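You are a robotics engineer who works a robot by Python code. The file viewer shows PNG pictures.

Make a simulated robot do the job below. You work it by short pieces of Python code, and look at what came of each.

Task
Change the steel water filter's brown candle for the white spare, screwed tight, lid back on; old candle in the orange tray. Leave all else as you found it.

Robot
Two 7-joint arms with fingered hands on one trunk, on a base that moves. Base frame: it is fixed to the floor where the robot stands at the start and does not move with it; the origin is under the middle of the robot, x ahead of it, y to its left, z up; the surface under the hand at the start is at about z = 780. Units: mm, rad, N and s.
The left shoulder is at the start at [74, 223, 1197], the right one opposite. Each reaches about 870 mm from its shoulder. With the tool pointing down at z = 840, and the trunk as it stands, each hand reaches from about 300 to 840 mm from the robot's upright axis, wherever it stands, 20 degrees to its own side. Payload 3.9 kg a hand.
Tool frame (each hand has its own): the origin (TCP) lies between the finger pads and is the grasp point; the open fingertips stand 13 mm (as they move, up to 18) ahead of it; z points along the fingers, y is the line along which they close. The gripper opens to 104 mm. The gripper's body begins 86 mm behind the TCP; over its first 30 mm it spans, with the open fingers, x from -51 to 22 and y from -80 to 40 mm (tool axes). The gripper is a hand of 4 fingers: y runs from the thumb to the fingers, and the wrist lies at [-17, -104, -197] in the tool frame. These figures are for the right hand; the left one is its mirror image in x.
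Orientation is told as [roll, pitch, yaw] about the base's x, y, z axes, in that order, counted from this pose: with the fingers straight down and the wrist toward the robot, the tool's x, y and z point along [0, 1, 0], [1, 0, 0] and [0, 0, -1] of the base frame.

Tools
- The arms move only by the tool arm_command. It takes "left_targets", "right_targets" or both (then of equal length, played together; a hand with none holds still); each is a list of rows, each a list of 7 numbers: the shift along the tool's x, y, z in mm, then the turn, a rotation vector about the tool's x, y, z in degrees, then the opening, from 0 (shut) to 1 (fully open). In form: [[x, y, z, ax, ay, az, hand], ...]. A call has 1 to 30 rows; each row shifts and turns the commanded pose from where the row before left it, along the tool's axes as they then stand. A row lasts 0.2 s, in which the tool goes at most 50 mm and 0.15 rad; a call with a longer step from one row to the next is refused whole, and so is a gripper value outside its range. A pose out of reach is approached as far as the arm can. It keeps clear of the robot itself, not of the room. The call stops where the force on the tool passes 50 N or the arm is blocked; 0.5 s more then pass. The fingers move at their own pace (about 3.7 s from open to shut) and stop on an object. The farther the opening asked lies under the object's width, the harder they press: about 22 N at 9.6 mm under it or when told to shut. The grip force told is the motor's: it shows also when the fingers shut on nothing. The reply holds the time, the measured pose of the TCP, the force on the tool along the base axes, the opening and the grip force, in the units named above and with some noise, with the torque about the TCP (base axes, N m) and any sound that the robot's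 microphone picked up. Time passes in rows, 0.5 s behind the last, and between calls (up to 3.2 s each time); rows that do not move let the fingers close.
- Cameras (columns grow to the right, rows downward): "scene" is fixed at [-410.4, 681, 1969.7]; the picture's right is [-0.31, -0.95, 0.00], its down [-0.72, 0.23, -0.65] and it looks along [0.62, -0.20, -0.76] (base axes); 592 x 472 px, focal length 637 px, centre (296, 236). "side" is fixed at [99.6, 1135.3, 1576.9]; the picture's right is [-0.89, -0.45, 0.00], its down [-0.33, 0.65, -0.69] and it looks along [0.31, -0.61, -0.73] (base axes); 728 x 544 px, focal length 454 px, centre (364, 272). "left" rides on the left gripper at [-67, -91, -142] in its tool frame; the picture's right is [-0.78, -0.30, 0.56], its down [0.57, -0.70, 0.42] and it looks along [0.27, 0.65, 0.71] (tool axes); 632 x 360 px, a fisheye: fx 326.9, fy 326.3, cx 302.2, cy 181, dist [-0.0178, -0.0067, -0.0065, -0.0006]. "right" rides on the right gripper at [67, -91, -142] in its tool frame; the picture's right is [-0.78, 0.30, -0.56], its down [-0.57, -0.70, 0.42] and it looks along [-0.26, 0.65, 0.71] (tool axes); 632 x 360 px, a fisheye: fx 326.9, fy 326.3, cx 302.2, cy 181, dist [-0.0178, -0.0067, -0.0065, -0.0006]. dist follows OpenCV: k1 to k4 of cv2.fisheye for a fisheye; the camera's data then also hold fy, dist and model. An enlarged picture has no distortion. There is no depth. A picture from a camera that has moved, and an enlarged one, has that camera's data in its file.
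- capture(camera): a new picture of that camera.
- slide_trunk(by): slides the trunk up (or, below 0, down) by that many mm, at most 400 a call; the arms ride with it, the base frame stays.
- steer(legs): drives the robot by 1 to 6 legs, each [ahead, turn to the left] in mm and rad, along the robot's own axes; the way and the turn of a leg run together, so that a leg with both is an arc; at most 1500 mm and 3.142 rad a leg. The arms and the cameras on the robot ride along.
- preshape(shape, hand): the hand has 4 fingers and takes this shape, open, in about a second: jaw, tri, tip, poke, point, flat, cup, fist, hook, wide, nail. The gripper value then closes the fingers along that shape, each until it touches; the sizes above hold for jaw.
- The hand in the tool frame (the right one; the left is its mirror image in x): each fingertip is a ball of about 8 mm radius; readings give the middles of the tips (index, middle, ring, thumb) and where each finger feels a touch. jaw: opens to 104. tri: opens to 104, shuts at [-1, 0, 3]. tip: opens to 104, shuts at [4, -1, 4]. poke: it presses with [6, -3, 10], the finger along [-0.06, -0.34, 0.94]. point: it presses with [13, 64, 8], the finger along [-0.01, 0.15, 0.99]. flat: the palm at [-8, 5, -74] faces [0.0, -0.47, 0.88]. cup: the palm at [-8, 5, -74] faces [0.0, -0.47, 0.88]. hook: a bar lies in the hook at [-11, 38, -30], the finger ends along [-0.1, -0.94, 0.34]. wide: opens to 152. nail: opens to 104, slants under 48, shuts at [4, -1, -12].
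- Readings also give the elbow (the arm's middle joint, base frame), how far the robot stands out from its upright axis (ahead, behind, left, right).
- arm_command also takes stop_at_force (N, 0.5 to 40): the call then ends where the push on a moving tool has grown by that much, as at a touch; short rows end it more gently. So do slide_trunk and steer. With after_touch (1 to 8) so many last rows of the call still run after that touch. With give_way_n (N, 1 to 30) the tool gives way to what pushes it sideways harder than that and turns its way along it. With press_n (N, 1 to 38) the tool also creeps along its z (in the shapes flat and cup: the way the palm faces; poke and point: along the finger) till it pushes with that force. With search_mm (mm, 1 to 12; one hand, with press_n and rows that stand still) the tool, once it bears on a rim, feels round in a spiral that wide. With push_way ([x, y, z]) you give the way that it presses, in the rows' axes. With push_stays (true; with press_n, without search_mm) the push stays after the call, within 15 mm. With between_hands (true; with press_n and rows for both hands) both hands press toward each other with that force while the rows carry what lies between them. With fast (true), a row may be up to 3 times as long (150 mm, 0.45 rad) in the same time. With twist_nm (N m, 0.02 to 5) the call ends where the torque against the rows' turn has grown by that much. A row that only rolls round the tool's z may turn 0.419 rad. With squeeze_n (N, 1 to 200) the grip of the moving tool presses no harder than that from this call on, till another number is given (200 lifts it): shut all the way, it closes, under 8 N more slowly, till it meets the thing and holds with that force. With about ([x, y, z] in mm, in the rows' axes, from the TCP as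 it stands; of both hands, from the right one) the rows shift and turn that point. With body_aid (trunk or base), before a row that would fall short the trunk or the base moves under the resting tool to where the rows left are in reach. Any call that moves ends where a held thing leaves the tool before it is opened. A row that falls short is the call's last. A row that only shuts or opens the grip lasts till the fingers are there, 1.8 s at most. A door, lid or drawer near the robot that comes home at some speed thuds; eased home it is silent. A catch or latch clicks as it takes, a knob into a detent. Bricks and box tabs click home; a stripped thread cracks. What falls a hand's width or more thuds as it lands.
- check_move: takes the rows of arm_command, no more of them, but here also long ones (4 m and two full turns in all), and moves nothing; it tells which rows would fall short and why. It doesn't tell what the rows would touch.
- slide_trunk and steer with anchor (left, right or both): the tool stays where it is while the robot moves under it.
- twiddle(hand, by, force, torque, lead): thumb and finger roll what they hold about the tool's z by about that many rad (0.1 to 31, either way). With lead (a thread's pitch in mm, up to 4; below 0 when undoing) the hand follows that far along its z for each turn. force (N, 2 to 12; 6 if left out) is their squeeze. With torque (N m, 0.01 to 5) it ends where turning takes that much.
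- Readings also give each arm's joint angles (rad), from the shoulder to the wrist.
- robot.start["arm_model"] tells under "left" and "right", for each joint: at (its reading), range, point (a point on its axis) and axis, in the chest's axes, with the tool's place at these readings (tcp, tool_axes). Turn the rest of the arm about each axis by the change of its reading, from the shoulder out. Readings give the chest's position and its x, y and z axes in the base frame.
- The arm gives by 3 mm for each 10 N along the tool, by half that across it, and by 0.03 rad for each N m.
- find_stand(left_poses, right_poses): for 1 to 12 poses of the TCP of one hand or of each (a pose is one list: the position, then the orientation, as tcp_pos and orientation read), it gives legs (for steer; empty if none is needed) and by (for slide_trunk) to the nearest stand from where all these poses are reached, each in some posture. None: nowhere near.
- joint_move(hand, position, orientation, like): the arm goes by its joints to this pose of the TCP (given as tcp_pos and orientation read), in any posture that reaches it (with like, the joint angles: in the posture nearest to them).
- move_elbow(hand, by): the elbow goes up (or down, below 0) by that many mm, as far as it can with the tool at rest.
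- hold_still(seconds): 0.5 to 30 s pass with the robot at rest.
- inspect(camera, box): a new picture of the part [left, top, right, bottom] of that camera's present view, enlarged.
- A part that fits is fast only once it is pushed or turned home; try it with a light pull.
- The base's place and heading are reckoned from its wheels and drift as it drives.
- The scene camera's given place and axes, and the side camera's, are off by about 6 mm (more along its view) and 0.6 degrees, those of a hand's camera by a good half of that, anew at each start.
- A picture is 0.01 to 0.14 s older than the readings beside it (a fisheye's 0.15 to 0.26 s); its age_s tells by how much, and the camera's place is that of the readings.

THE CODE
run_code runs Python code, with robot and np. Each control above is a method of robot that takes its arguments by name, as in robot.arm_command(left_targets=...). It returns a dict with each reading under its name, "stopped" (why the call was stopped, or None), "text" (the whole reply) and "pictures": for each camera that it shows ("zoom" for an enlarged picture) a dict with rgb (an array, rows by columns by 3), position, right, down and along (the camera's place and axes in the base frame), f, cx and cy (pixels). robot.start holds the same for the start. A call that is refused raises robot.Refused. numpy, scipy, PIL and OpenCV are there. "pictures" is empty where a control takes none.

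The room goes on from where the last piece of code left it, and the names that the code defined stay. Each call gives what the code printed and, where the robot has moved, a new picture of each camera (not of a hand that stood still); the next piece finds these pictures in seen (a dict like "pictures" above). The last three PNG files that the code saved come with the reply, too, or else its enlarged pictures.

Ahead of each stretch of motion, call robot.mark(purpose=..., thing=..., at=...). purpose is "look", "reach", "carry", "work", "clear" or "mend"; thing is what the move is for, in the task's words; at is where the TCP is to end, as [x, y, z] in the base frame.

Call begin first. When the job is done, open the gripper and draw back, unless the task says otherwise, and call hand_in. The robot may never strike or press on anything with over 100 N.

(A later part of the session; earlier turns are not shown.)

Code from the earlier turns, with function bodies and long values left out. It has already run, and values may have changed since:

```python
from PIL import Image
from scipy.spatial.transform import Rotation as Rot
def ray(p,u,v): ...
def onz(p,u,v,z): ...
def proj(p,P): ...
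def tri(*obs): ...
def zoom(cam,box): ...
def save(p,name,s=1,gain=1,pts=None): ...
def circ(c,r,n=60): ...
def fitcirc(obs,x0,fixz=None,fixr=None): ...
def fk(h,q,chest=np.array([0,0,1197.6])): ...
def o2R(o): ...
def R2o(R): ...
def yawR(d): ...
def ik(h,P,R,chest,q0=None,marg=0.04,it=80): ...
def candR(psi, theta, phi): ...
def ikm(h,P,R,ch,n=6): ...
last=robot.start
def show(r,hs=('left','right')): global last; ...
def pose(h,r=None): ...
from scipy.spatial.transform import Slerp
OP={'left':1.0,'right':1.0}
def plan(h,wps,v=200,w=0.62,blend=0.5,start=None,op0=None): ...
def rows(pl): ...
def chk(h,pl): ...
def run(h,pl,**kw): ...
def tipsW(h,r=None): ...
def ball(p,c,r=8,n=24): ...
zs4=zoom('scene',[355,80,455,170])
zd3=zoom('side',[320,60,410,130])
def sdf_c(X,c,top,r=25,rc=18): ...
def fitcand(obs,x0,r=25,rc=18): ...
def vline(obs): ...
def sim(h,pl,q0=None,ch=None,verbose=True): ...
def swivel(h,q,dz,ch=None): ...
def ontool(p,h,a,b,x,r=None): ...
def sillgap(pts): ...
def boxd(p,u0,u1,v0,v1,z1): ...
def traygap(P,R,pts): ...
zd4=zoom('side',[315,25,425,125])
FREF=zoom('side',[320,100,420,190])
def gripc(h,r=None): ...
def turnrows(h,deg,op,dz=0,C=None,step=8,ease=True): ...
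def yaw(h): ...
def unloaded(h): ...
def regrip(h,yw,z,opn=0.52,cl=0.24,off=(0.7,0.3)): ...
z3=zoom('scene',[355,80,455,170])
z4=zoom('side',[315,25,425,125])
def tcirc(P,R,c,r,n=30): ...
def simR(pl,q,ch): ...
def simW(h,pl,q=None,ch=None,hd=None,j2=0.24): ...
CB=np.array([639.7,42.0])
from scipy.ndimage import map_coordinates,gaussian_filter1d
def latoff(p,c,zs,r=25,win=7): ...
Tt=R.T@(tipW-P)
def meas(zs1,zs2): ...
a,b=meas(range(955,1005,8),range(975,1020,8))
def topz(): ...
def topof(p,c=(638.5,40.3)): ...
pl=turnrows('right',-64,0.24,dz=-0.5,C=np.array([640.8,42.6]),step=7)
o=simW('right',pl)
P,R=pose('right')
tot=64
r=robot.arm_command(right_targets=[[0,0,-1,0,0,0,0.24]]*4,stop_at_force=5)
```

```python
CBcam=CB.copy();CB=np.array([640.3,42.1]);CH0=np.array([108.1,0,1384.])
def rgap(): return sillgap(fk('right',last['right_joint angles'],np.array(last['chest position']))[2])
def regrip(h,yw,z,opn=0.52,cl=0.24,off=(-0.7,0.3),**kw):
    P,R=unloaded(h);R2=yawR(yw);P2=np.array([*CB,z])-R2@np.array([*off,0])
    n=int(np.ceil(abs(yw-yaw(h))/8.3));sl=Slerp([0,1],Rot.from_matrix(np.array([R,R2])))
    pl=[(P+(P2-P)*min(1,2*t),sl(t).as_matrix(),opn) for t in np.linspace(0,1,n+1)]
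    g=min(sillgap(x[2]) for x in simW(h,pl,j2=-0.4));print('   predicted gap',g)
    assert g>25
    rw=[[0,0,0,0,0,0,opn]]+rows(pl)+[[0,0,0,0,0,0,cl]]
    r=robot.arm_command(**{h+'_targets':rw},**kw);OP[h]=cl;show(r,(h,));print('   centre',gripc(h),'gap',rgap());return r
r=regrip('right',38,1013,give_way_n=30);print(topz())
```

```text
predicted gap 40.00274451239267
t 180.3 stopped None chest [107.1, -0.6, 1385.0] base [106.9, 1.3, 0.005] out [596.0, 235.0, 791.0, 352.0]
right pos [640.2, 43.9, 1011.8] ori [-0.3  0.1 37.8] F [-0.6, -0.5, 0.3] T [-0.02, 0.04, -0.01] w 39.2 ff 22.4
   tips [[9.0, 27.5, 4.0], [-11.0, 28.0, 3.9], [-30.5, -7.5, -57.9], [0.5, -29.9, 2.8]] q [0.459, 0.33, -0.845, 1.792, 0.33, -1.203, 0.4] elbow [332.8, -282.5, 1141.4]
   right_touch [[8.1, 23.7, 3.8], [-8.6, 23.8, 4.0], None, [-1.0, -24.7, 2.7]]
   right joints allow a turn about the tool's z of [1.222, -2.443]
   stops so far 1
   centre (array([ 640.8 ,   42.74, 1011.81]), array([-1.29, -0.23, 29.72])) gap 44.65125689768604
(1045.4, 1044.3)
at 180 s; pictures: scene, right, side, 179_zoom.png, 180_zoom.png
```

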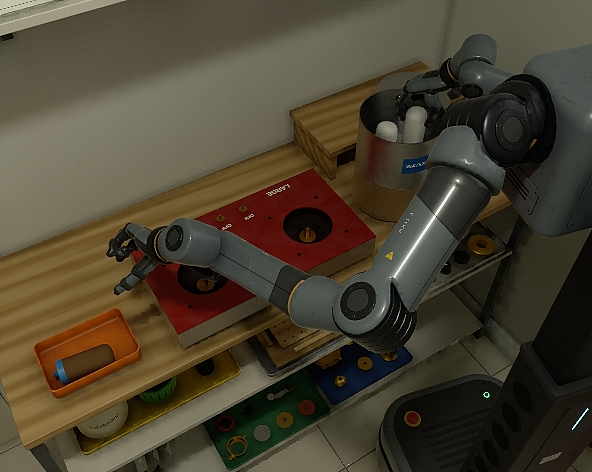

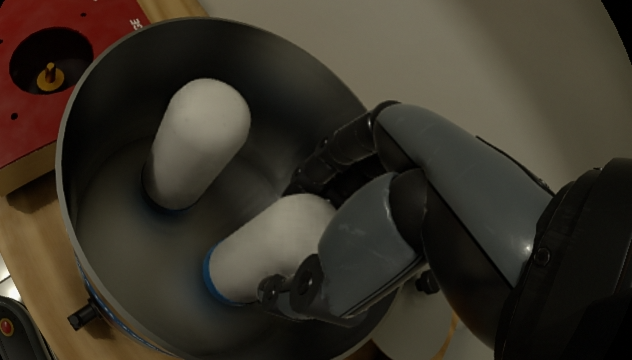

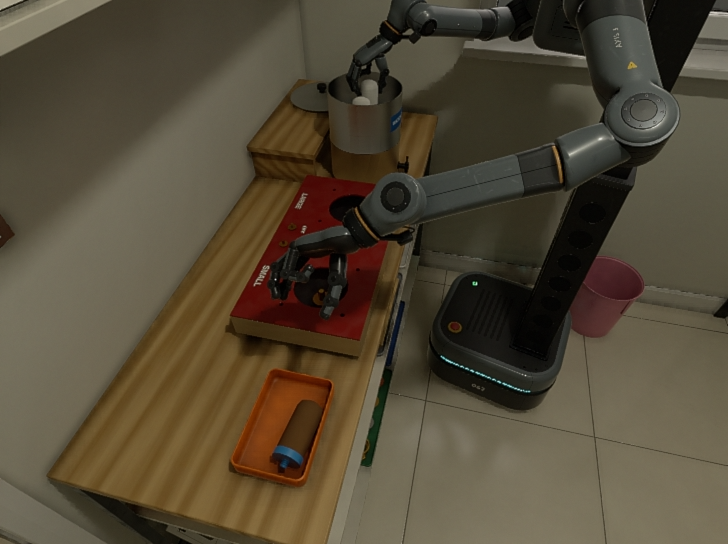

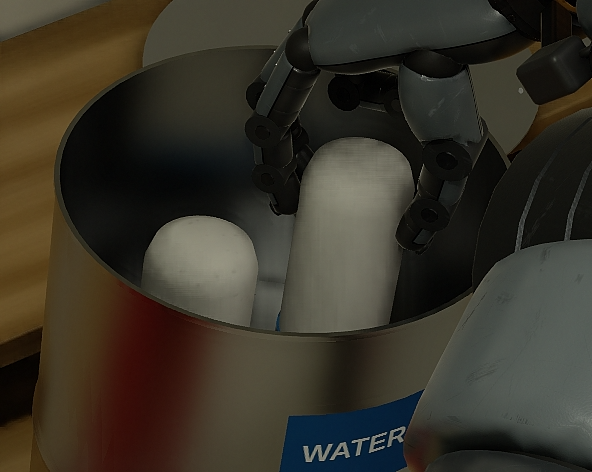

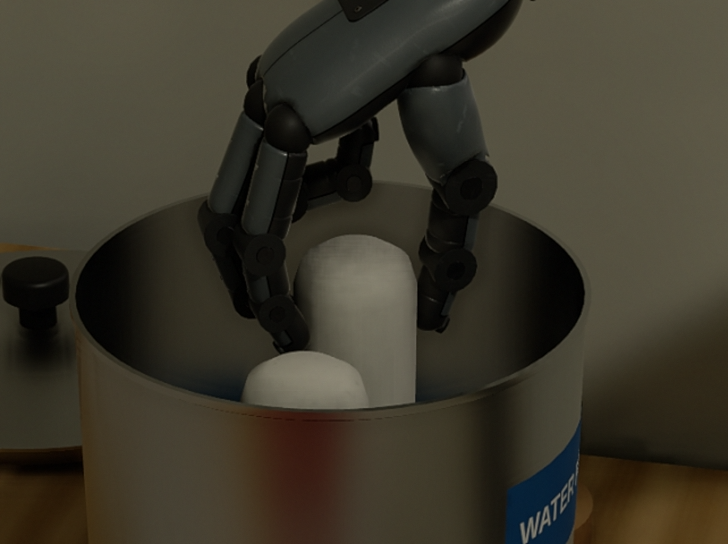

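```python
def stroke(tw=0.3,step=8):
    global tot
    y0=yaw('right')
    r=run('right',turnrows('right',-26-y0,0.24,dz=-0.5,C=gripc('right')[0][:2]*0.5+CB*0.5,step=step),press_n=2,twist_nm=tw);tot+=y0-yaw('right');print('   TOTAL',round(tot),gripc('right')[0]);return r
for k in range(6):
    r=stroke()
    if r['stopped'] or np.linalg.norm(r['right_ft_force'])>8:break
    r=regrip('right',43,1013.5-tot/120,give_way_n=30);print('   top',topz())
    if r['stopped'] or np.linalg.norm(r['right_ft_force'])>7:break
```

```text
t 182.4 stopped None chest [105.9, -0.1, 1384.6] base [106.9, 1.3, 0.005] out [591.0, 235.0, 791.0, 287.0]
right pos [640.9, 43.8, 1013.8] ori [ -0.2  -0.1 -25.8] F [-2.2, 1.1, 1.9] T [-0.16, -0.1, 0.23] w 38.4 ff 21.9
   tips [[9.2, 27.2, 4.3], [-11.0, 28.0, 3.9], [-30.1, -4.4, -65.1], [-0.4, -31.3, 3.0]] q [0.421, -0.068, -0.833, 1.484, -0.37, -1.667, 1.339] elbow [310.3, -169.9, 1128.8]
   right_touch [[7.6, 22.2, 3.3], [-8.8, 22.9, 4.4], None, [-2.1, -25.8, 3.4]]
   right joints allow a turn about the tool's z of [0.0, -3.491]
   stops so far 1
   TOTAL 128 [ 639.3    42.76 1013.8 ]
   predicted gap 43.07700808755186
t 186.6 stopped None chest [108.0, 1.0, 1384.4] base [106.9, 1.3, 0.005] out [594.0, 235.0, 791.0, 353.0]
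right pos [639.4, 42.6, 1010.7] ori [ 0.2 -0.2 43.1] F [0.6, 2.3, -0.2] T [0.05, -0.02, 0.01] w 39.1 ff 21.5
   tips [[9.3, 28.4, 3.8], [-10.8, 29.2, 3.3], [-29.7, -7.7, -59.8], [0.5, -29.2, 2.9]] q [0.445, 0.328, -0.812, 1.791, 0.401, -1.18, 0.269] elbow [330.9, -281.0, 1145.1]
   right_touch [[8.4, 23.7, 3.8], [-10.5, 24.6, 3.7], None, [-1.6, -22.6, 2.4]]
   right joints allow a turn about the tool's z of [1.222, -2.443]
   stops so far 1
   centre (array([ 640.81,   42.04, 1010.7 ]), array([-1.37,  0.65, 29.9 ])) gap 46.142066188781996
   top (1046.1, 1044.3)
t 189.1 stopped None chest [108.5, 0.3, 1384.7] base [107.0, 1.3, 0.006] out [592.0, 235.0, 792.0, 288.0]
right pos [641.8, 44.4, 1011.0] ori [  0.1  -0.6 -25.6] F [3.9, 3.0, 1.6] T [-0.14, -0.06, 0.14] w 39.2 ff 21.9
   tips [[9.3, 28.4, 3.8], [-10.8, 29.2, 3.3], [-29.8, -5.3, -63.6], [-0.1, -28.2, 3.7]] q [0.387, -0.094, -0.813, 1.48, -0.424, -1.642, 1.314] elbow [302.3, -167.5, 1123.4]
   right_touch [[8.2, 24.1, 4.6], [-10.5, 25.1, 4.3], None, [-1.3, -22.8, 2.4]]
   right joints allow a turn about the tool's z of [0.0, -3.665]
   stops so far 1
   TOTAL 196 [ 642.23   42.58 1011.01]
   predicted gap 51.226417917653194
t 193.2 stopped None chest [108.4, 0.4, 1385.1] base [107.0, 1.3, 0.005] out [595.0, 235.0, 791.0, 342.0]
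right pos [638.3, 42.7, 1010.9] ori [ 0.7  0.2 42.3] F [2.2, 1.7, -0.7] T [0.02, -0.01, -0.03] w 39.5 ff 22.1
   tips [[9.3, 28.4, 3.8], [-10.8, 29.2, 3.3], [-29.9, -7.5, -60.1], [-1.0, -29.1, 3.0]] q [0.421, 0.284, -0.775, 1.78, 0.38, -1.206, 0.237] elbow [322.2, -273.9, 1131.2]
   right_touch [[7.6, 23.8, 5.0], [-10.8, 24.8, 4.5], None, [-1.0, -23.5, 3.1]]
   right joints allow a turn about the tool's z of [1.047, -2.443]
   stops so far 1
   centre (array([ 639.9 ,   42.02, 1010.88]), array([-1.59,  0.73, 29.83])) gap 52.22175080785354
   top (1046.0, 1043.9)
t 195.7 stopped None chest [108.5, 0.8, 1384.7] base [106.9, 1.3, 0.005] out [593.0, 235.0, 791.0, 288.0]
right pos [641.8, 45.8, 1010.2] ori [  0.5  -0.3 -25.4] F [3.9, 3.7, 2.2] T [-0.29, -0.14, 0.26] w 38.8 ff 21.9
   tips [[9.3, 28.4, 3.8], [-11.0, 30.5, 4.1], [-30.9, -4.8, -63.4], [-1.0, -28.9, 3.5]] q [0.375, -0.11, -0.798, 1.478, -0.44, -1.63, 1.3] elbow [297.6, -164.4, 1126.7]
   right_touch [[8.3, 23.9, 4.1], [-11.0, 26.1, 4.9], None, [-2.6, -23.5, 2.8]]
   right joints allow a turn about the tool's z of [0.0, -3.665]
   stops so far 1
   TOTAL 264 [ 641.59   42.61 1010.18]
   predicted gap 51.68607229201399
t 199.8 stopped None chest [107.4, 0.9, 1384.0] base [107.0, 1.3, 0.006] out [595.0, 235.0, 791.0, 346.0]
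right pos [639.0, 41.2, 1010.0] ori [ 0.3 -0.2 42.5] F [0.4, 1.9, -0.2] T [0.02, -0.02, 0.0] w 40.5 ff 22.1
   tips [[9.3, 28.4, 3.8], [-11.0, 30.5, 4.1], [-29.6, -7.2, -59.5], [0.2, -27.6, 3.5]] q [0.422, 0.297, -0.785, 1.787, 0.377, -1.197, 0.248] elbow [323.1, -276.7, 1135.1]
   right_touch [[7.9, 25.1, 3.6], [-10.9, 26.2, 4.0], None, [-0.7, -22.0, 2.9]]
   right joints allow a turn about the tool's z of [1.047, -2.443]
   stops so far 1
   centre (array([ 642.2 ,   40.37, 1009.99]), array([-2.78,  1.8 , 29.54])) gap 50.500881453213196
   top (1046.0, 1043.6)
t 202.2 stopped None chest [108.0, 0.9, 1383.4] base [107.0, 1.3, 0.005] out [593.0, 235.0, 792.0, 288.0]
right pos [642.0, 45.3, 1010.0] ori [  0.2  -0.4 -25.6] F [4.6, 3.1, 0.6] T [-0.17, -0.1, 0.16] w 40.3 ff 21.8
   tips [[8.6, 30.2, 4.0], [-11.0, 30.5, 4.1], [-29.8, -5.7, -63.7], [-0.3, -26.9, 3.0]] q [0.372, -0.119, -0.791, 1.473, -0.452, -1.63, 1.292] elbow [299.2, -161.3, 1122.0]
   right_touch [[8.2, 25.0, 4.0], [-11.1, 25.9, 3.6], None, [-0.2, -22.5, 3.0]]
   right joints allow a turn about the tool's z of [0.0, -3.665]
   stops so far 1
   TOTAL 332 [ 643.71   42.96 1010.01]
   predicted gap 51.475555245432815
t 206.2 stopped None chest [106.8, 1.0, 1384.0] base [106.9, 1.3, 0.006] out [595.0, 235.0, 791.0, 344.0]
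right pos [639.1, 42.3, 1008.9] ori [ 0.1  0.  42.7] F [0.8, 3.1, 0.4] T [-0.03, 0.02, 0.01] w 40.2 ff 21.1
   tips [[8.9, 28.6, 4.1], [-10.6, 32.1, 4.2], [-29.9, -7.1, -58.8], [-0.5, -26.9, 1.6]] q [0.419, 0.293, -0.785, 1.784, 0.372, -1.199, 0.243] elbow [323.0, -273.6, 1135.5]
   right_touch [[6.8, 25.0, 4.3], [-10.7, 26.7, 4.5], None, [-1.7, -22.0, 1.8]]
   right joints allow a turn about the tool's z of [1.047, -2.443]
   stops so far 1
   centre (array([ 643.92,   40.87, 1008.89]), array([-4.32,  2.57, 29.7 ])) gap 50.72591200752774
   top (1045.9, 1055.0)
t 208.8 stopped None chest [107.0, 0.6, 1384.2] base [106.9, 1.3, 0.006] out [595.0, 235.0, 792.0, 288.0]
right pos [641.6, 46.1, 1007.5] ori [  0.1  -0.1 -25.6] F [3.5, 4.0, 1.5] T [-0.1, -0.08, 0.16] w 40.0 ff 22.3
   tips [[9.3, 30.2, 4.0], [-10.6, 32.1, 4.2], [-30.2, -4.9, -63.4], [-0.3, -27.1, 2.7]] q [0.386, -0.112, -0.798, 1.466, -0.431, -1.634, 1.306] elbow [301.2, -159.2, 1127.1]
   right_touch [[7.5, 26.1, 3.8], [-9.5, 27.1, 4.1], None, [-0.9, -20.9, 2.8]]
   right joints allow a turn about the tool's z of [0.0, -3.491]
   stops so far 1
   TOTAL 400 [ 643.11   42.59 1007.5 ]
   predicted gap 51.85268345224095
t 212.8 stopped None chest [108.8, 0.9, 1383.2] base [106.9, 1.3, 0.005] out [595.0, 235.0, 791.0, 347.0]
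right pos [638.9, 41.3, 1010.2] ori [ 0.1 -0.1 42.3] F [0.5, 1.3, 0.4] T [-0.04, 0.03, -0.02] w 41.4 ff 21.9
   tips [[8.4, 28.9, 3.6], [-10.6, 32.1, 4.2], [-29.7, -6.5, -60.2], [-0.3, -27.1, 2.7]] q [0.426, 0.302, -0.792, 1.789, 0.374, -1.196, 0.258] elbow [325.5, -277.7, 1135.6]
   right_touch [[6.9, 25.0, 4.1], [-9.4, 26.6, 3.5], None, [-0.8, -20.6, 2.6]]
   right joints allow a turn about the tool's z of [1.047, -2.443]
   stops so far 1
   centre (array([ 643.59,   39.82, 1010.19]), array([-4.25,  2.47, 29.81])) gap 49.59108756619054
   top (1046.0, 1043.0)
t 215.2 stopped None chest [108.6, 2.1, 1383.3] base [107.0, 1.3, 0.005] out [595.0, 235.0, 792.0, 288.0]
right pos [643.2, 44.8, 1009.1] ori [  0.3  -0.2 -25.7] F [5.2, 3.0, 0.8] T [0.0, 0.01, 0.07] w 41.0 ff 21.5
   tips [[9.6, 29.9, 4.4], [-10.6, 32.1, 4.2], [-29.3, -5.4, -64.4], [0.4, -26.5, 2.9]] q [0.379, -0.113, -0.792, 1.473, -0.44, -1.628, 1.297] elbow [298.8, -162.1, 1124.3]
   right_touch [[7.0, 25.0, 4.3], [-10.1, 26.4, 3.9], None, [-0.6, -21.5, 2.3]]
   right joints allow a turn about the tool's z of [0.0, -3.491]
   stops so far 1
   TOTAL 468 [ 644.9    41.14 1009.09]
   predicted gap 50.899564984104614
t 219.2 stopped None chest [107.4, -0.5, 1383.5] base [106.9, 1.3, 0.005] out [594.0, 235.0, 791.0, 345.0]
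right pos [638.4, 45.2, 1008.3] ori [-0.1  0.4 43. ] F [0.0, 1.6, -0.9] T [0.0, -0.04, 0.02] w 40.2 ff 21.8
   tips [[8.9, 27.7, 3.6], [-11.0, 31.2, 3.1], [-29.1, -6.6, -59.9], [-0.2, -28.0, 2.1]] q [0.431, 0.295, -0.796, 1.777, 0.379, -1.197, 0.244] elbow [327.2, -274.8, 1136.7]
   right_touch [[7.2, 22.6, 3.5], [-10.2, 25.5, 4.5], None, [-0.8, -22.9, 2.4]]
   right joints allow a turn about the tool's z of [1.047, -2.269]
   stops so far 1
   centre (array([ 642.57,   43.04, 1008.3 ]), array([-4.42,  1.57, 29.85])) gap 50.47380888219273
   top (1045.4, 1054.3)
at 219 s; pictures: scene, right, side, 201_zoom.png, 204_zoom.png, 205_zoom.png
```

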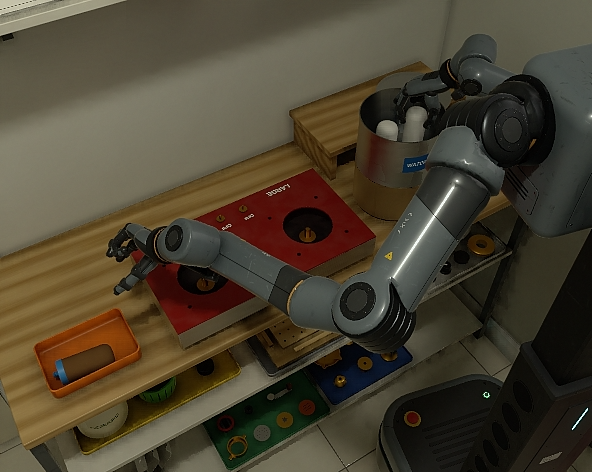

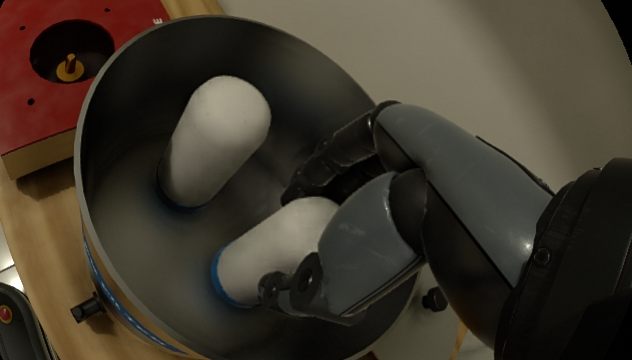

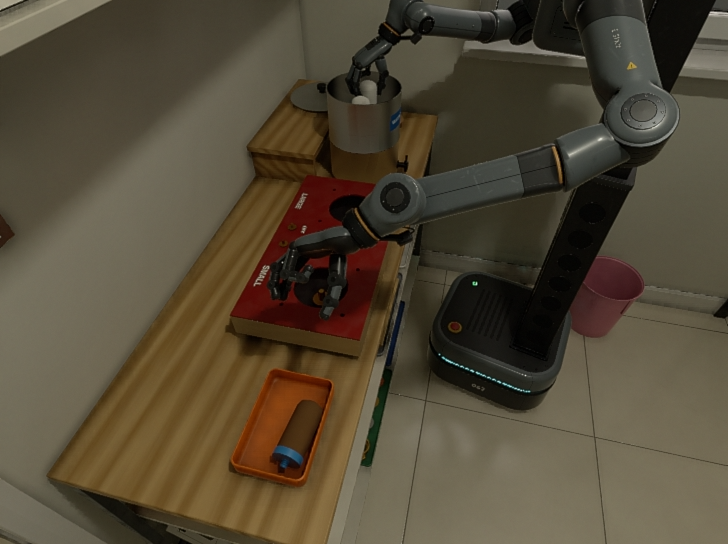

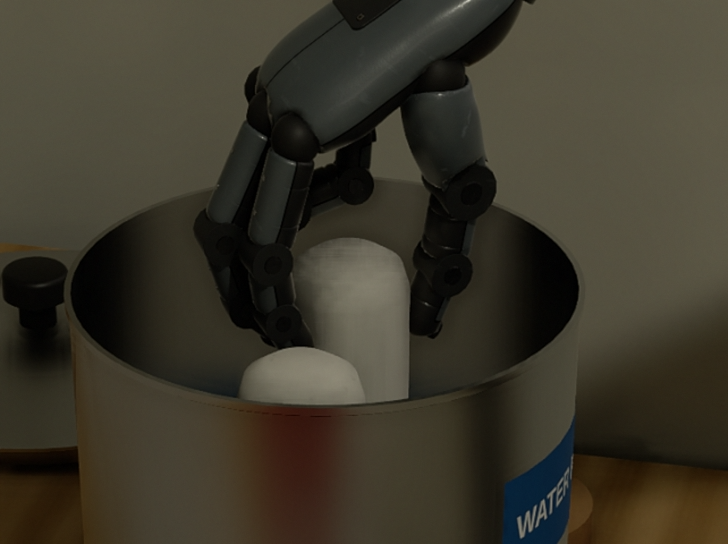

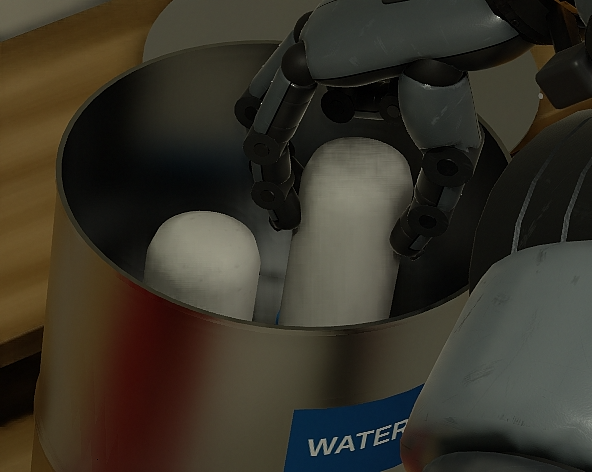

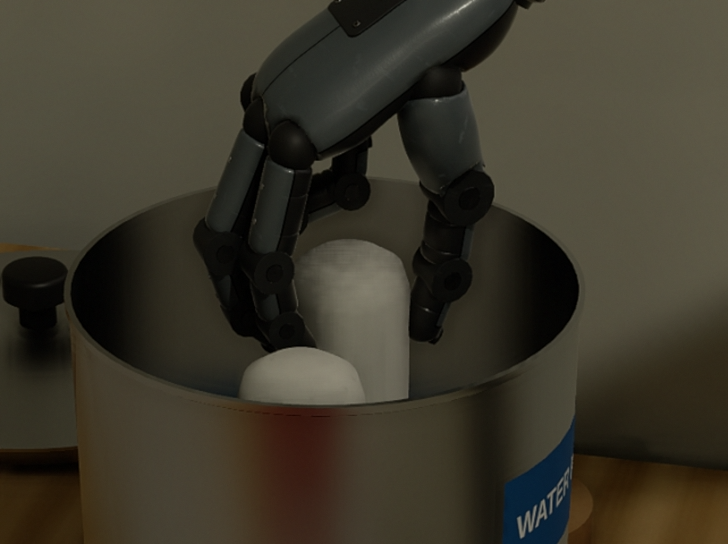

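```python
z=zoom('side',[320,100,420,190]);g0=FREF['rgb'].mean(2);g1=z['rgb'].mean(2)
Image.fromarray(np.clip(np.dstack([g0,g1,g1])*2.4,0,255).astype(np.uint8)).save('a.png')
z=zoom('scene',[340,60,540,240]);g1=z['rgb'].mean(2);g0=np.array(Image.open('002_zoom.png').convert('RGB')).mean(2)
Image.fromarray(np.clip(np.dstack([g0,g1,g1])*2.6,0,255).astype(np.uint8)).resize((1184,944),Image.BICUBIC).save('b.png')
zz=zoom('side',[330,45,410,110]);save(zz,'c.png',gain=3.5)
```

```text
Traceback (most recent call last):
  File "code66", line 4, in <module>
    z=zoom('scene',[340,60,540,240]);g1=z['rgb'].mean(2);g0=np.array(Image.open('002_zoom.png').convert('RGB')).mean(2)
                                                                     ~~~~~~~~~~^^^^^^^^^^^^^^^^
FileNotFoundError: [Errno 2] No such file or directory: '002_zoom.png'
at 219 s; pictures: a.png
```

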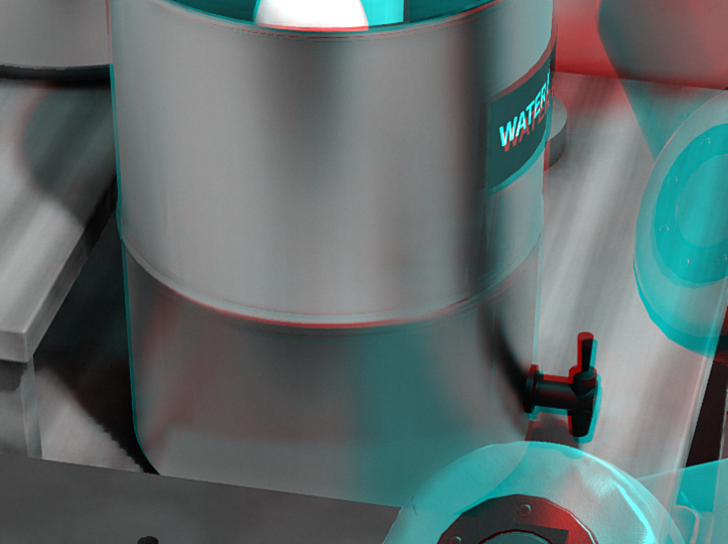

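```python
a=zoom('scene',[355,80,455,170]);b=zoom('side',[320,45,420,125])
n1,o=latoff(a,CBcam,range(952,996,6),win=6);print(o.T);d1=np.median(o[:,1])+2.05
n2,o=latoff(b,CBcam,range(975,1002,4),win=6);print((o[:,1]-o[:,2]/2));d2=np.median(o[:,1]-o[:,2]/2)+26.55
print('candle shift',np.linalg.solve(np.array([n1,n2]),[d1,d2]))
zz=zoom('side',[330,45,410,110]);P,R=pose('right')
save(zz,'c.png',gain=3.5,pts=np.array([[-32,y,z] for y in range(-10,50,10) for z in (-60,-50,-40,-30)])@R.T+P)
save(z3,'b.png',gain=2.5)
```

```text
[[952.   958.   964.   970.   976.   982.   988.   994.  ]
 [ -1.59  -1.54  -1.54  -1.5   -1.5    0.26   1.11   0.26]
 [ 50.26  50.34  50.17  50.26  50.26  46.91  44.86  40.91]]
[-23.2  -23.8  -23.89 -23.89 -23.8  -23.8  -23.71]
candle shift [ 3.93 -1.75]
at 219 s; pictures: c.png, b.png
```

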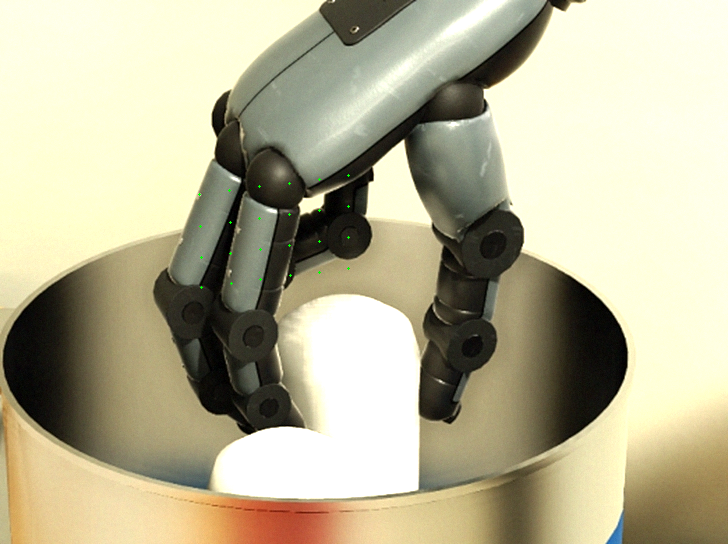

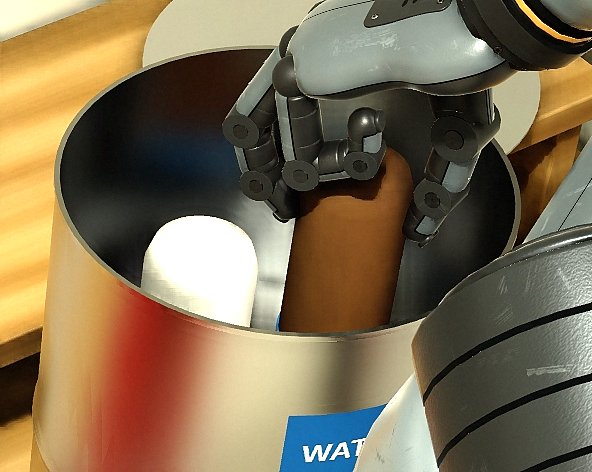

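```python
P,R=np.array([639.4,40.7,1013.6]),o2R(np.radians([-0.4,0.5,45.7]))
def T3(a,b): X,e=tri((z3,*a),(z4,*b));return R.T@(X-P),e
print('ring pip',T3((301,175-5),(350,322)),'ring dip',T3((359,166-5),(397,288)),'thumb mcp',T3((452,139-5),(424,314)))
for nm,a_,x in [('ring pip',(301,170),45),('ring dip',(359,161),40),('mid pip',(240,125),21),('mid dip',(255,180),20),('mcp ring',(288,68),40)]:
    o,d=ray(z3,*a_);o=R.T@(o-P);d=R.T@d;print(nm,o+d*(x-o[0])/d[0])
```

```text
ring pip (array([ 39.08,  15.98, -36.6 ]), [0.6, 0.6]) ring dip (array([ 37.78,  -8.44, -48.89]), [0.7, 0.7]) thumb mcp (array([-18.69, -37.47, -18.63]), [11.2, 11.2])
ring pip [ 45.    14.27 -40.6 ]
ring dip [ 40.    -9.16 -49.87]
mid pip [ 21.    50.88 -35.95]
mid dip [20.   40.96 -8.01]
mcp ring [ 40.    27.79 -86.89]
at 219 s; pictures: none, as the robot has not moved
```

```python
for nm,a_,x in [('idx pip',(251,336),21),('idx dip',(267,407),19),('mid pip',(192,311),-1),('mid dip',(210,392),-2),('thumb mcp',(495,243),12),('thumb ip',(470,346),10),('thumb tip',(440,403),0),('pip edge',(277,336),21),('tmcp edge',(523,243),12),('tip edge',(495,346),10)]:
    print(nm,ontool(zz,'right',a_[0]-5,a_[1],x))
def wallgap(yw,pts,Rin=98.5,e=44.5):
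    c=e*np.array([np.cos(np.radians(103)),np.sin(np.radians(103))]);W=(np.array(pts)@yawR(yw)[:2,:2].T)
    return Rin-np.linalg.norm(W-c,axis=1)
for yw in (-26,-20,-15,-10,-5,0,40,45,50,55,60):print(yw,wallgap(yw,[(-20,59),(-41,25),(13,-53),(-13,-53)]))
```

```text
idx pip [ 21.    39.49 -36.83]
idx dip [ 19.    34.09 -12.09]
mid pip [ -1.    52.9  -37.15]
mid dip [-2.   47.46 -9.44]
thumb mcp [ 12.   -43.97 -51.94]
thumb ip [ 10.   -37.05 -18.6 ]
thumb tip [  0.   -30.39   4.06]
pip edge [ 21.    30.97 -35.7 ]
tmcp edge [ 12.   -53.4  -50.75]
tip edge [ 10.   -45.62 -17.45]
-26 [-4.21  6.18 65.48 44.75]
-20 [-2.56  5.99 60.83 40.54]
-15 [-0.99  6.02 57.   37.14]
-10 [ 0.77  6.23 53.22 33.85]
-5 [ 2.7   6.61 49.51 30.67]
0 [ 4.82  7.16 45.87 27.62]
40 [27.34 17.71 20.6   8.33]
45 [30.76 19.75 18.02  6.64]
50 [34.29 21.94 15.6   5.11]
55 [37.92 24.28 13.33  3.77]
60 [41.62 26.75 11.21  2.6 ]
at 219 s; pictures: none, as the robot has not moved
```

```python
def state(verbose=False):
    a=zoom('scene',[355,80,455,170]);b=zoom('side',[320,45,420,125])
    c=CBcam+SH
    n1,o=latoff(a,c-[1,1.5],range(950,978,4),win=3.5);d1=np.median(o[:,1])+2.05-n1@[1,1.5]
    n2,o=latoff(b,c-[1,1.5],range(976,994,3),win=3.5);d2=np.median(o[:,1]-o[:,2]/2)+26.55-n2@[1,1.5]
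    sh=SH+np.linalg.solve(np.array([n1,n2]),[d1,d2]);cc=np.array([638.5,40.3])+sh
    return sh.round(1),round(topof(a,cc)-1037,1),round(topof(b,cc)-1036.05,1)
SH=np.array([3.9,-1.75]);print(state())
CB=np.array([643.8,40.9])
def stroke(tw=0.3,step=8,end=-2):
    global tot
    y0=yaw('right')
    r=run('right',turnrows('right',end-y0,0.24,dz=-0.5,C=gripc('right')[0][:2]*0.5+CB*0.5,step=step),press_n=2,twist_nm=tw);tot+=y0-yaw('right');print('   TOTAL',round(tot),gripc('right')[0]);return r
for k in range(2):
    r=stroke()
    if r['stopped'] or np.linalg.norm(r['right_ft_force'])>6 or abs(r['right_torque'][2])>0.12:break
    r=regrip('right',59,1013.5-tot/120,give_way_n=30);print('   state',state())
    if r['stopped'] or np.linalg.norm(r['right_ft_force'])>6:break
```

```text
(array([ 3.8, -1.7]), 5.3, 16.5)
t 221.0 stopped None chest [107.1, 1.3, 1383.3] base [107.0, 1.3, 0.005] out [601.0, 235.0, 791.0, 290.0]
right pos [642.6, 46.4, 1006.6] ori [ 0.   0.3 -1.9] F [2.2, 3.2, 1.7] T [-0.06, 0.0, 0.06] w 38.8 ff 21.8
   tips [[8.9, 27.7, 3.6], [-11.0, 31.2, 3.1], [-29.7, -4.8, -64.0], [-0.3, -26.7, 3.1]] q [0.356, 0.035, -0.819, 1.628, -0.239, -1.449, 0.963] elbow [297.5, -205.7, 1122.4]
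   right_touch [[6.2, 23.5, 4.2], [-9.4, 25.6, 4.2], None, [-1.0, -22.0, 3.0]]
   right joints allow a turn about the tool's z of [0.349, -2.967]
   stops so far 1
   TOTAL 513 [ 644.7    41.93 1006.59]
   predicted gap 36.60050017605272
t 224.7 stopped None chest [107.4, -0.4, 1384.3] base [106.9, 1.3, 0.005] out [594.0, 235.0, 791.0, 358.0]
right pos [641.5, 41.4, 1008.6] ori [ 0.2  0.2 58.5] F [-0.3, -1.4, -0.2] T [-0.05, 0.03, -0.01] w 38.9 ff 22.0
   tips [[8.9, 27.7, 3.6], [-11.0, 29.8, 4.0], [-29.8, -6.7, -57.9], [0.2, -30.2, 3.2]] q [0.496, 0.342, -0.761, 1.742, 0.656, -1.175, -0.068] elbow [344.6, -285.1, 1150.6]
   right_touch [[7.6, 22.9, 4.3], [-10.6, 24.0, 4.2], None, [-1.5, -24.1, 3.6]]
   right joints allow a turn about the tool's z of [1.396, -2.094]
   stops so far 1
   centre (array([ 644.09,   39.9 , 1008.59]), array([-3.  ,  0.08, 30.43])) gap 39.17093100767414
   state (array([ 3.9, -1.7]), 4.9, 4.7)
t 226.8 stopped None chest [107.3, -0.1, 1384.3] base [107.0, 1.3, 0.005] out [601.0, 235.0, 791.0, 290.0]
right pos [643.9, 43.4, 1008.2] ori [ 0.3  0.2 -1.8] F [2.0, -0.7, 1.1] T [-0.02, -0.01, 0.03] w 37.8 ff 21.7
   tips [[8.9, 27.7, 3.6], [-11.0, 29.8, 4.0], [-30.3, -4.9, -63.4], [0.2, -30.2, 3.2]] q [0.346, 0.023, -0.799, 1.627, -0.251, -1.443, 0.944] elbow [294.0, -202.3, 1119.1]
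   right_touch [[7.7, 22.8, 4.8], [-10.8, 24.4, 4.1], None, [-0.8, -23.7, 3.0]]
   right joints allow a turn about the tool's z of [0.349, -2.967]
   stops so far 1
   TOTAL 574 [ 643.88   40.4  1008.18]
   predicted gap 40.064153995021854
t 230.8 stopped None chest [107.7, -0.2, 1384.3] base [106.9, 1.3, 0.005] out [593.0, 235.0, 791.0, 357.0]
right pos [643.1, 41.3, 1007.8] ori [ 0.1  0.1 59.1] F [-0.7, -1.1, 0.6] T [-0.01, -0.02, 0.06] w 39.2 ff 21.8
   tips [[8.1, 27.5, 3.3], [-11.0, 29.8, 4.0], [-30.3, -7.4, -60.0], [0.6, -29.0, 3.5]] q [0.485, 0.335, -0.752, 1.74, 0.649, -1.173, -0.093] elbow [343.0, -283.4, 1146.8]
   right_touch [[7.6, 24.0, 4.3], [-8.9, 24.7, 3.6], None, [0.1, -24.1, 2.6]]
   right joints allow a turn about the tool's z of [1.396, -2.094]
   stops so far 1
   centre (array([ 646.37,   39.96, 1007.8 ]), array([-3.49,  0.53, 29.8 ])) gap 41.168716667038495
   state (array([ 3.9, -1.7]), 4.4, 4.2)
at 231 s; pictures: scene, right, side, 217_zoom.png, 220_zoom.png, 221_zoom.png
```

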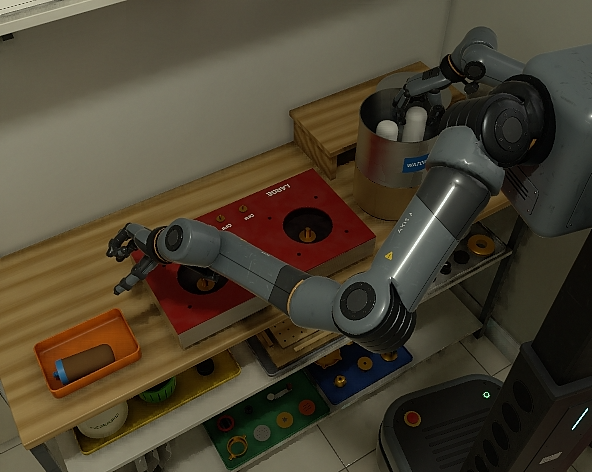

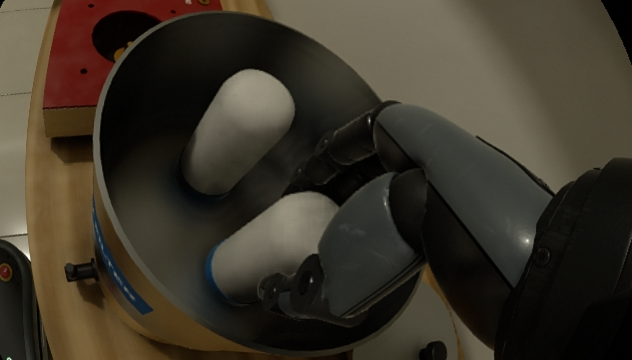

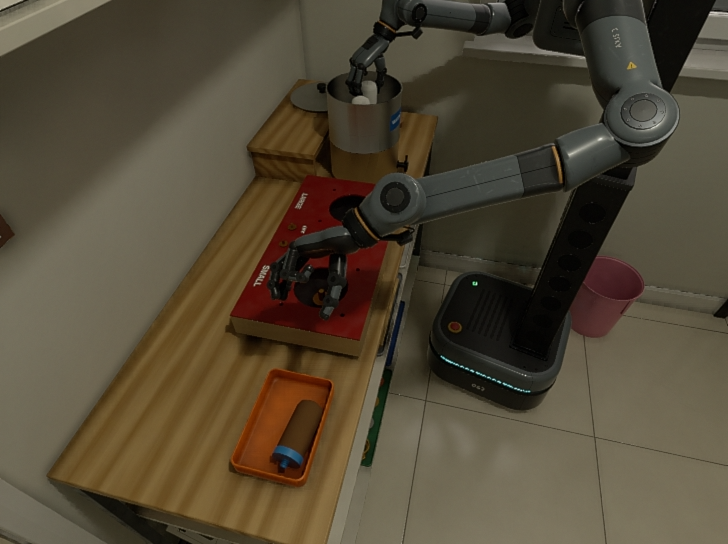

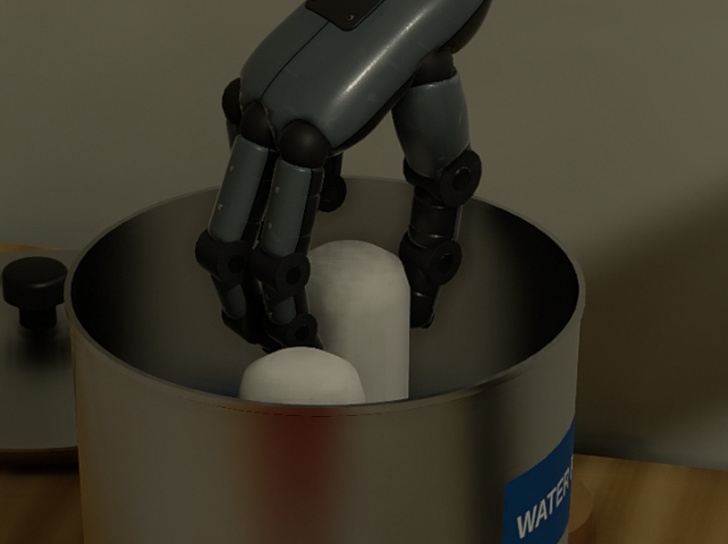

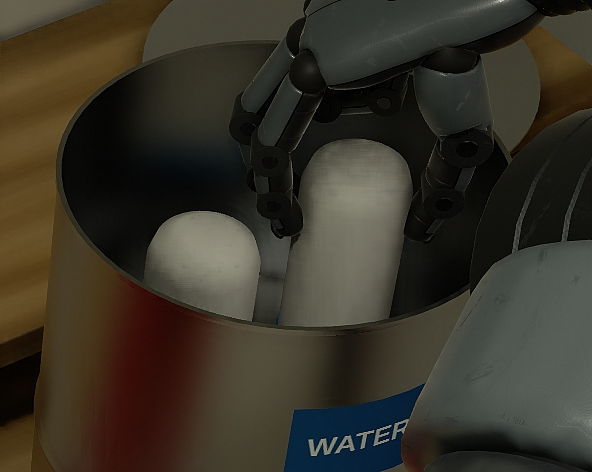

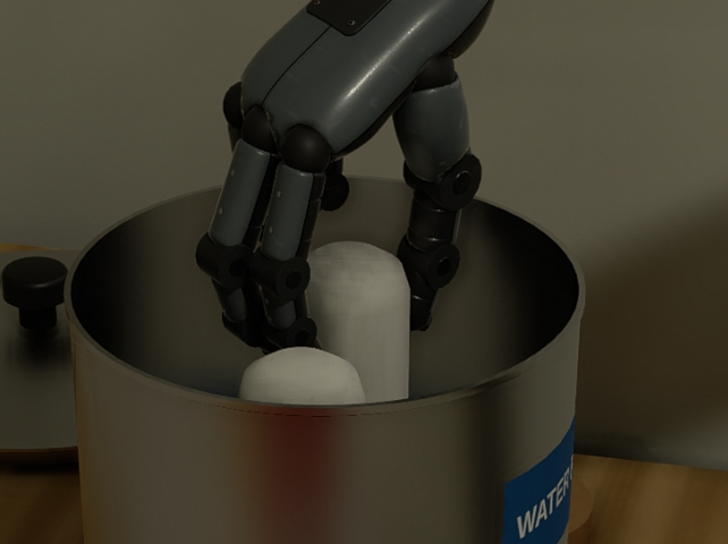

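```python
CB=np.array([644.4,40.4])
for k in range(7):
    r=stroke()
    if r['stopped'] or np.linalg.norm(r['right_ft_force'])>6.5 or abs(r['right_torque'][2])>0.14:break
    r=regrip('right',59,1014.5-tot/120,give_way_n=30,off=(-0.3,0.3));s=state();print('   state',s)
    if r['stopped'] or np.linalg.norm(r['right_ft_force'])>6 or np.linalg.norm(s[0]-SH)>1.5:break
```

```text
29.65])) gap 44.58458240478734
   state (array([ 3.8, -1.7]), 3.9, 3.8)
t 238.9 stopped None chest [106.5, -0.0, 1382.5] base [106.9, 1.3, 0.005] out [601.0, 235.0, 790.0, 290.0]
right pos [643.5, 41.1, 1005.5] ori [ 0.1  0.1 -1.7] F [-0.3, -2.8, 1.4] T [0.01, -0.01, 0.02] w 39.2 ff 21.7
   tips [[9.0, 27.8, 3.6], [-10.3, 28.1, 4.0], [-30.0, -4.9, -64.6], [-1.3, -29.8, 2.7]] q [0.326, 0.003, -0.782, 1.621, -0.274, -1.431, 0.915] elbow [292.4, -194.7, 1115.4]
   right_touch [[7.2, 23.7, 3.5], [-10.4, 23.4, 2.6], None, [0.4, -24.3, 3.3]]
   right joints allow a turn about the tool's z of [0.175, -2.967]
   stops so far 1
   TOTAL 696 [ 643.35   40.05 1005.5 ]
   predicted gap 47.724196203202894
t 242.8 stopped None chest [108.7, -0.1, 1382.8] base [106.9, 1.3, 0.005] out [594.0, 235.0, 791.0, 348.0]
right pos [643.2, 40.3, 1009.4] ori [-0.3  0.4 58.6] F [-1.3, -0.7, -0.1] T [0.01, 0.02, -0.03] w 39.2 ff 21.6
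   tips [[9.0, 27.8, 3.6], [-11.2, 28.6, 4.5], [-30.4, -7.3, -60.4], [-1.3, -29.8, 2.7]] q [0.469, 0.302, -0.73, 1.737, 0.614, -1.201, -0.105] elbow [338.7, -276.6, 1143.3]
   right_touch [[7.8, 23.3, 4.3], [-9.9, 24.5, 3.8], None, [-1.7, -24.9, 2.7]]
   right joints allow a turn about the tool's z of [1.222, -2.094]
   stops so far 1
   centre (array([ 644.89,   39.37, 1009.41]), array([-1.93,  0.08, 29.89])) gap 49.84977842125733
   state (array([ 3.8, -1.7]), 3.4, 3.2)
t 245.2 stopped None chest [108.4, -0.4, 1382.8] base [107.0, 1.3, 0.005] out [601.0, 235.0, 791.0, 289.0]
right pos [643.7, 41.9, 1007.0] ori [-0.1  0.2 -1.8] F [0.2, 0.3, 1.4] T [0.01, -0.03, 0.04] w 38.7 ff 21.8
   tips [[9.0, 27.8, 3.6], [-11.2, 28.6, 4.5], [-29.8, -4.1, -63.9], [0.2, -29.9, 2.7]] q [0.323, -0.01, -0.773, 1.616, -0.284, -1.438, 0.904] elbow [292.2, -190.4, 1115.7]
   right_touch [[8.8, 23.3, 4.4], [-10.1, 24.2, 4.3], None, [-1.5, -25.0, 3.6]]
   right joints allow a turn about the tool's z of [0.175, -2.967]
   stops so far 1
   TOTAL 756 [ 643.65   40.19 1007.  ]
   predicted gap 50.03659137238924
t 248.8 stopped None chest [108.8, -0.6, 1382.8] base [106.9, 1.3, 0.005] out [596.0, 235.0, 791.0, 345.0]
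right pos [644.8, 39.2, 1007.3] ori [ 0.1  0.3 58.9] F [0.2, -1.2, -0.3] T [-0.04, 0.03, -0.03] w 39.4 ff 22.2
   tips [[8.2, 29.0, 3.7], [-10.7, 27.9, 4.9], [-30.3, -7.0, -58.4], [-0.8, -30.5, 3.1]] q [0.466, 0.29, -0.712, 1.724, 0.623, -1.206, -0.127] elbow [335.2, -272.7, 1143.3]
   right_touch [[8.4, 23.7, 4.3], [-9.6, 22.8, 4.2], None, [-1.0, -24.3, 3.3]]
   right joints allow a turn about the tool's z of [1.222, -1.92]
   stops so far 1
   centre (array([ 644.7 ,   38.96, 1007.3 ]), array([-0.04, -0.26, 30.25])) gap 52.29870087425206
   state (array([ 3.8, -1.7]), 2.9, 2.8)
t 251.1 stopped None chest [108.3, -0.6, 1382.8] base [107.0, 1.3, 0.005] out [601.0, 235.0, 791.0, 289.0]
right pos [642.5, 39.3, 1006.9] ori [ 0.3  0.4 -2. ] F [0.4, -0.8, 2.5] T [0.01, -0.03, 0.05] w 37.9 ff 21.4
   tips [[8.2, 29.0, 3.7], [-10.8, 27.8, 3.5], [-29.4, -5.1, -64.1], [-0.8, -30.5, 3.1]] q [0.307, -0.017, -0.759, 1.623, -0.291, -1.428, 0.894] elbow [282.2, -191.5, 1110.8]
   right_touch [[8.3, 23.8, 4.2], [-9.1, 23.0, 3.4], None, [-1.5, -23.8, 3.5]]
   right joints allow a turn about the tool's z of [0.175, -2.967]
   stops so far 1
   TOTAL 817 [ 642.23   39.33 1006.9 ]
   predicted gap 52.95642035425102
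t 255.0 stopped None chest [108.8, -0.3, 1382.8] base [106.9, 1.3, 0.005] out [597.0, 235.0, 791.0, 343.0]
right pos [646.5, 39.2, 1006.2] ori [-0.4  0.2 59.1] F [-1.0, -0.8, 0.2] T [-0.03, 0.01, -0.03] w 39.6 ff 21.7
   tips [[8.2, 29.0, 3.7], [-10.1, 27.3, 3.5], [-30.3, -6.3, -59.9], [-0.8, -30.5, 3.1]] q [0.461, 0.281, -0.707, 1.717, 0.614, -1.203, -0.141] elbow [336.5, -273.7, 1140.2]
   right_touch [[8.6, 23.9, 3.6], [-10.6, 21.7, 2.7], None, [0.7, -25.4, 3.2]]
   right joints allow a turn about the tool's z of [1.222, -1.92]
   stops so far 1
   centre (array([ 645.53,   39.26, 1006.2 ]), array([ 0.86, -0.45, 30.09])) gap 54.54538329499893
   state (array([ 3.8, -1.6]), 2.5, 2.4)
t 257.1 stopped None chest [107.0, 0.3, 1383.6] base [106.9, 1.3, 0.005] out [601.0, 235.0, 791.0, 288.0]
right pos [643.9, 38.3, 1004.4] ori [ 0.1  0.2 -1.9] F [-0.6, -0.9, 2.2] T [0.03, 0.0, 0.01] w 39.3 ff 22.8
   tips [[8.2, 29.0, 3.7], [-10.1, 27.3, 3.5], [-30.3, -3.9, -63.9], [-0.8, -30.5, 3.1]] q [0.3, -0.026, -0.752, 1.614, -0.307, -1.419, 0.881] elbow [282.7, -191.3, 1114.7]
   right_touch [[9.3, 23.3, 4.6], [-9.8, 21.9, 2.9], None, [0.6, -25.2, 3.2]]
   right joints allow a turn about the tool's z of [0.175, -2.967]
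   stops so far 1
   TOTAL 878 [ 643.48   39.18 1004.4 ]
   predicted gap 55.104075268959804
t 261.1 stopped None chest [107.4, 0.6, 1383.6] base [106.9, 1.3, 0.005] out [595.0, 235.0, 791.0, 339.0]
right pos [643.9, 42.2, 1007.2] ori [ 0.1  0.3 59.1] F [-1.5, -1.3, 0.2] T [0.0, 0.01, -0.02] w 39.9 ff 19.3
   tips [[8.9, 28.7, 4.4], [-11.6, 27.9, 4.1], [-29.1, -6.9, -60.9], [-0.1, -30.5, 3.1]] q [0.452, 0.265, -0.695, 1.721, 0.606, -1.222, -0.147] elbow [333.5, -266.2, 1139.6]
   right_touch [[8.0, 22.6, 3.7], [-10.3, 23.3, 3.7], None, [-0.7, -24.7, 2.6]]
   right joints allow a turn about the tool's z of [1.222, -1.92]
   stops so far 1
   centre (array([ 644.12,   41.84, 1007.2 ]), array([-0.38, -0.2 , 30.3 ])) gap 56.489434615880825
   state (array([ 3.8, -1.7]), 1.9, 1.8)
t 263.4 stopped None chest [107.2, 1.2, 1382.7] base [107.0, 1.3, 0.005] out [602.0, 235.0, 791.0, 287.0]
right pos [644.3, 42.5, 1006.3] ori [-0.1  0.2 -2.1] F [-0.6, 2.7, 3.0] T [0.03, -0.02, 0.07] w 39.4 ff 22.1
   tips [[8.9, 28.7, 4.4], [-11.6, 27.9, 4.1], [-29.8, -4.5, -64.4], [-0.1, -30.5, 3.1]] q [0.298, -0.042, -0.747, 1.607, -0.318, -1.421, 0.878] elbow [282.7, -182.2, 1115.6]
   right_touch [[8.9, 22.7, 4.2], [-10.6, 22.6, 4.1], None, [-0.6, -24.8, 3.6]]
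   right joints allow a turn about the tool's z of [0.175, -2.967]
   stops so far 1
   TOTAL 939 [ 644.09   42.13 1006.3 ]
   predicted gap 55.535786140192215
t 267.2 stopped None chest [107.6, 0.6, 1383.3] base [106.9, 1.3, 0.005] out [595.0, 235.0, 791.0, 339.0]
right pos [643.2, 40.7, 1007.2] ori [ 0.3 -0.2 58.8] F [0.7, -1.2, 0.6] T [-0.02, 0.0, -0.01] w 39.5 ff 21.7
   tips [[8.9, 28.7, 4.4], [-11.6, 27.9, 4.1], [-29.2, -7.4, -60.2], [0.2, -29.2, 2.9]] q [0.44, 0.264, -0.684, 1.724, 0.606, -1.213, -0.157] elbow [330.8, -267.8, 1135.7]
   right_touch [[8.3, 23.9, 4.1], [-9.0, 25.0, 4.0], None, [-0.7, -24.3, 3.8]]
   right joints allow a turn about the tool's z of [1.222, -1.92]
   stops so far 1
   centre (array([ 643.74,   40.92, 1007.2 ]), array([-0.35,  0.47, 29.68])) gap 54.998127433510305
   state (array([ 3.8, -1.6]), 1.4, 1.2)
t 269.6 stopped None chest [107.2, 0.4, 1383.3] base [107.0, 1.3, 0.005] out [601.0, 235.0, 791.0, 287.0]
right pos [645.0, 41.5, 1005.3] ori [ 0.1  0.  -1.9] F [0.6, -0.8, 3.3] T [0.0, -0.01, -0.01] w 39.4 ff 22.0
   tips [[8.9, 28.7, 4.4], [-11.6, 27.9, 4.1], [-30.0, -5.1, -63.8], [-1.2, -28.6, 3.0]] q [0.284, -0.051, -0.744, 1.609, -0.333, -1.412, 0.869] elbow [278.3, -181.6, 1112.7]
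   right_touch [[7.5, 23.9, 3.7], [-8.4, 24.2, 3.8], None, [-0.9, -23.9, 2.6]]
   right joints allow a turn about the tool's z of [0.0, -2.967]
   stops so far 1
   TOTAL 1000 [ 645.76   40.93 1005.3 ]
   predicted gap 56.216087040079174
t 273.4 stopped None chest [107.7, 0.9, 1383.3] base [106.9, 1.3, 0.005] out [593.0, 235.0, 791.0, 337.0]
right pos [642.5, 39.7, 1005.8] ori [-0.4  0.1 59.1] F [1.8, 0.6, 0.5] T [-0.07, -0.01, 0.03] w 40.1 ff 21.4
   tips [[9.4, 28.7, 4.7], [-10.4, 28.4, 3.9], [-30.6, -6.8, -60.2], [0.0, -29.4, 3.4]] q [0.433, 0.258, -0.684, 1.73, 0.59, -1.22, -0.162] elbow [327.9, -266.6, 1136.1]
   right_touch [[6.8, 23.7, 4.3], [-10.3, 23.9, 4.3], None, [0.2, -22.8, 3.5]]
   right joints allow a turn about the tool's z of [1.047, -2.094]
   stops so far 1
   centre (array([ 642.82,   40.  , 1005.8 ]), array([-0.12,  0.42, 29.82])) gap 55.12510485966554
   state (array([ 3.8, -1.7]), 1.0, 0.7)
at 273 s; pictures: scene, side, 246_zoom.png, 249_zoom.png, 250_zoom.png
```

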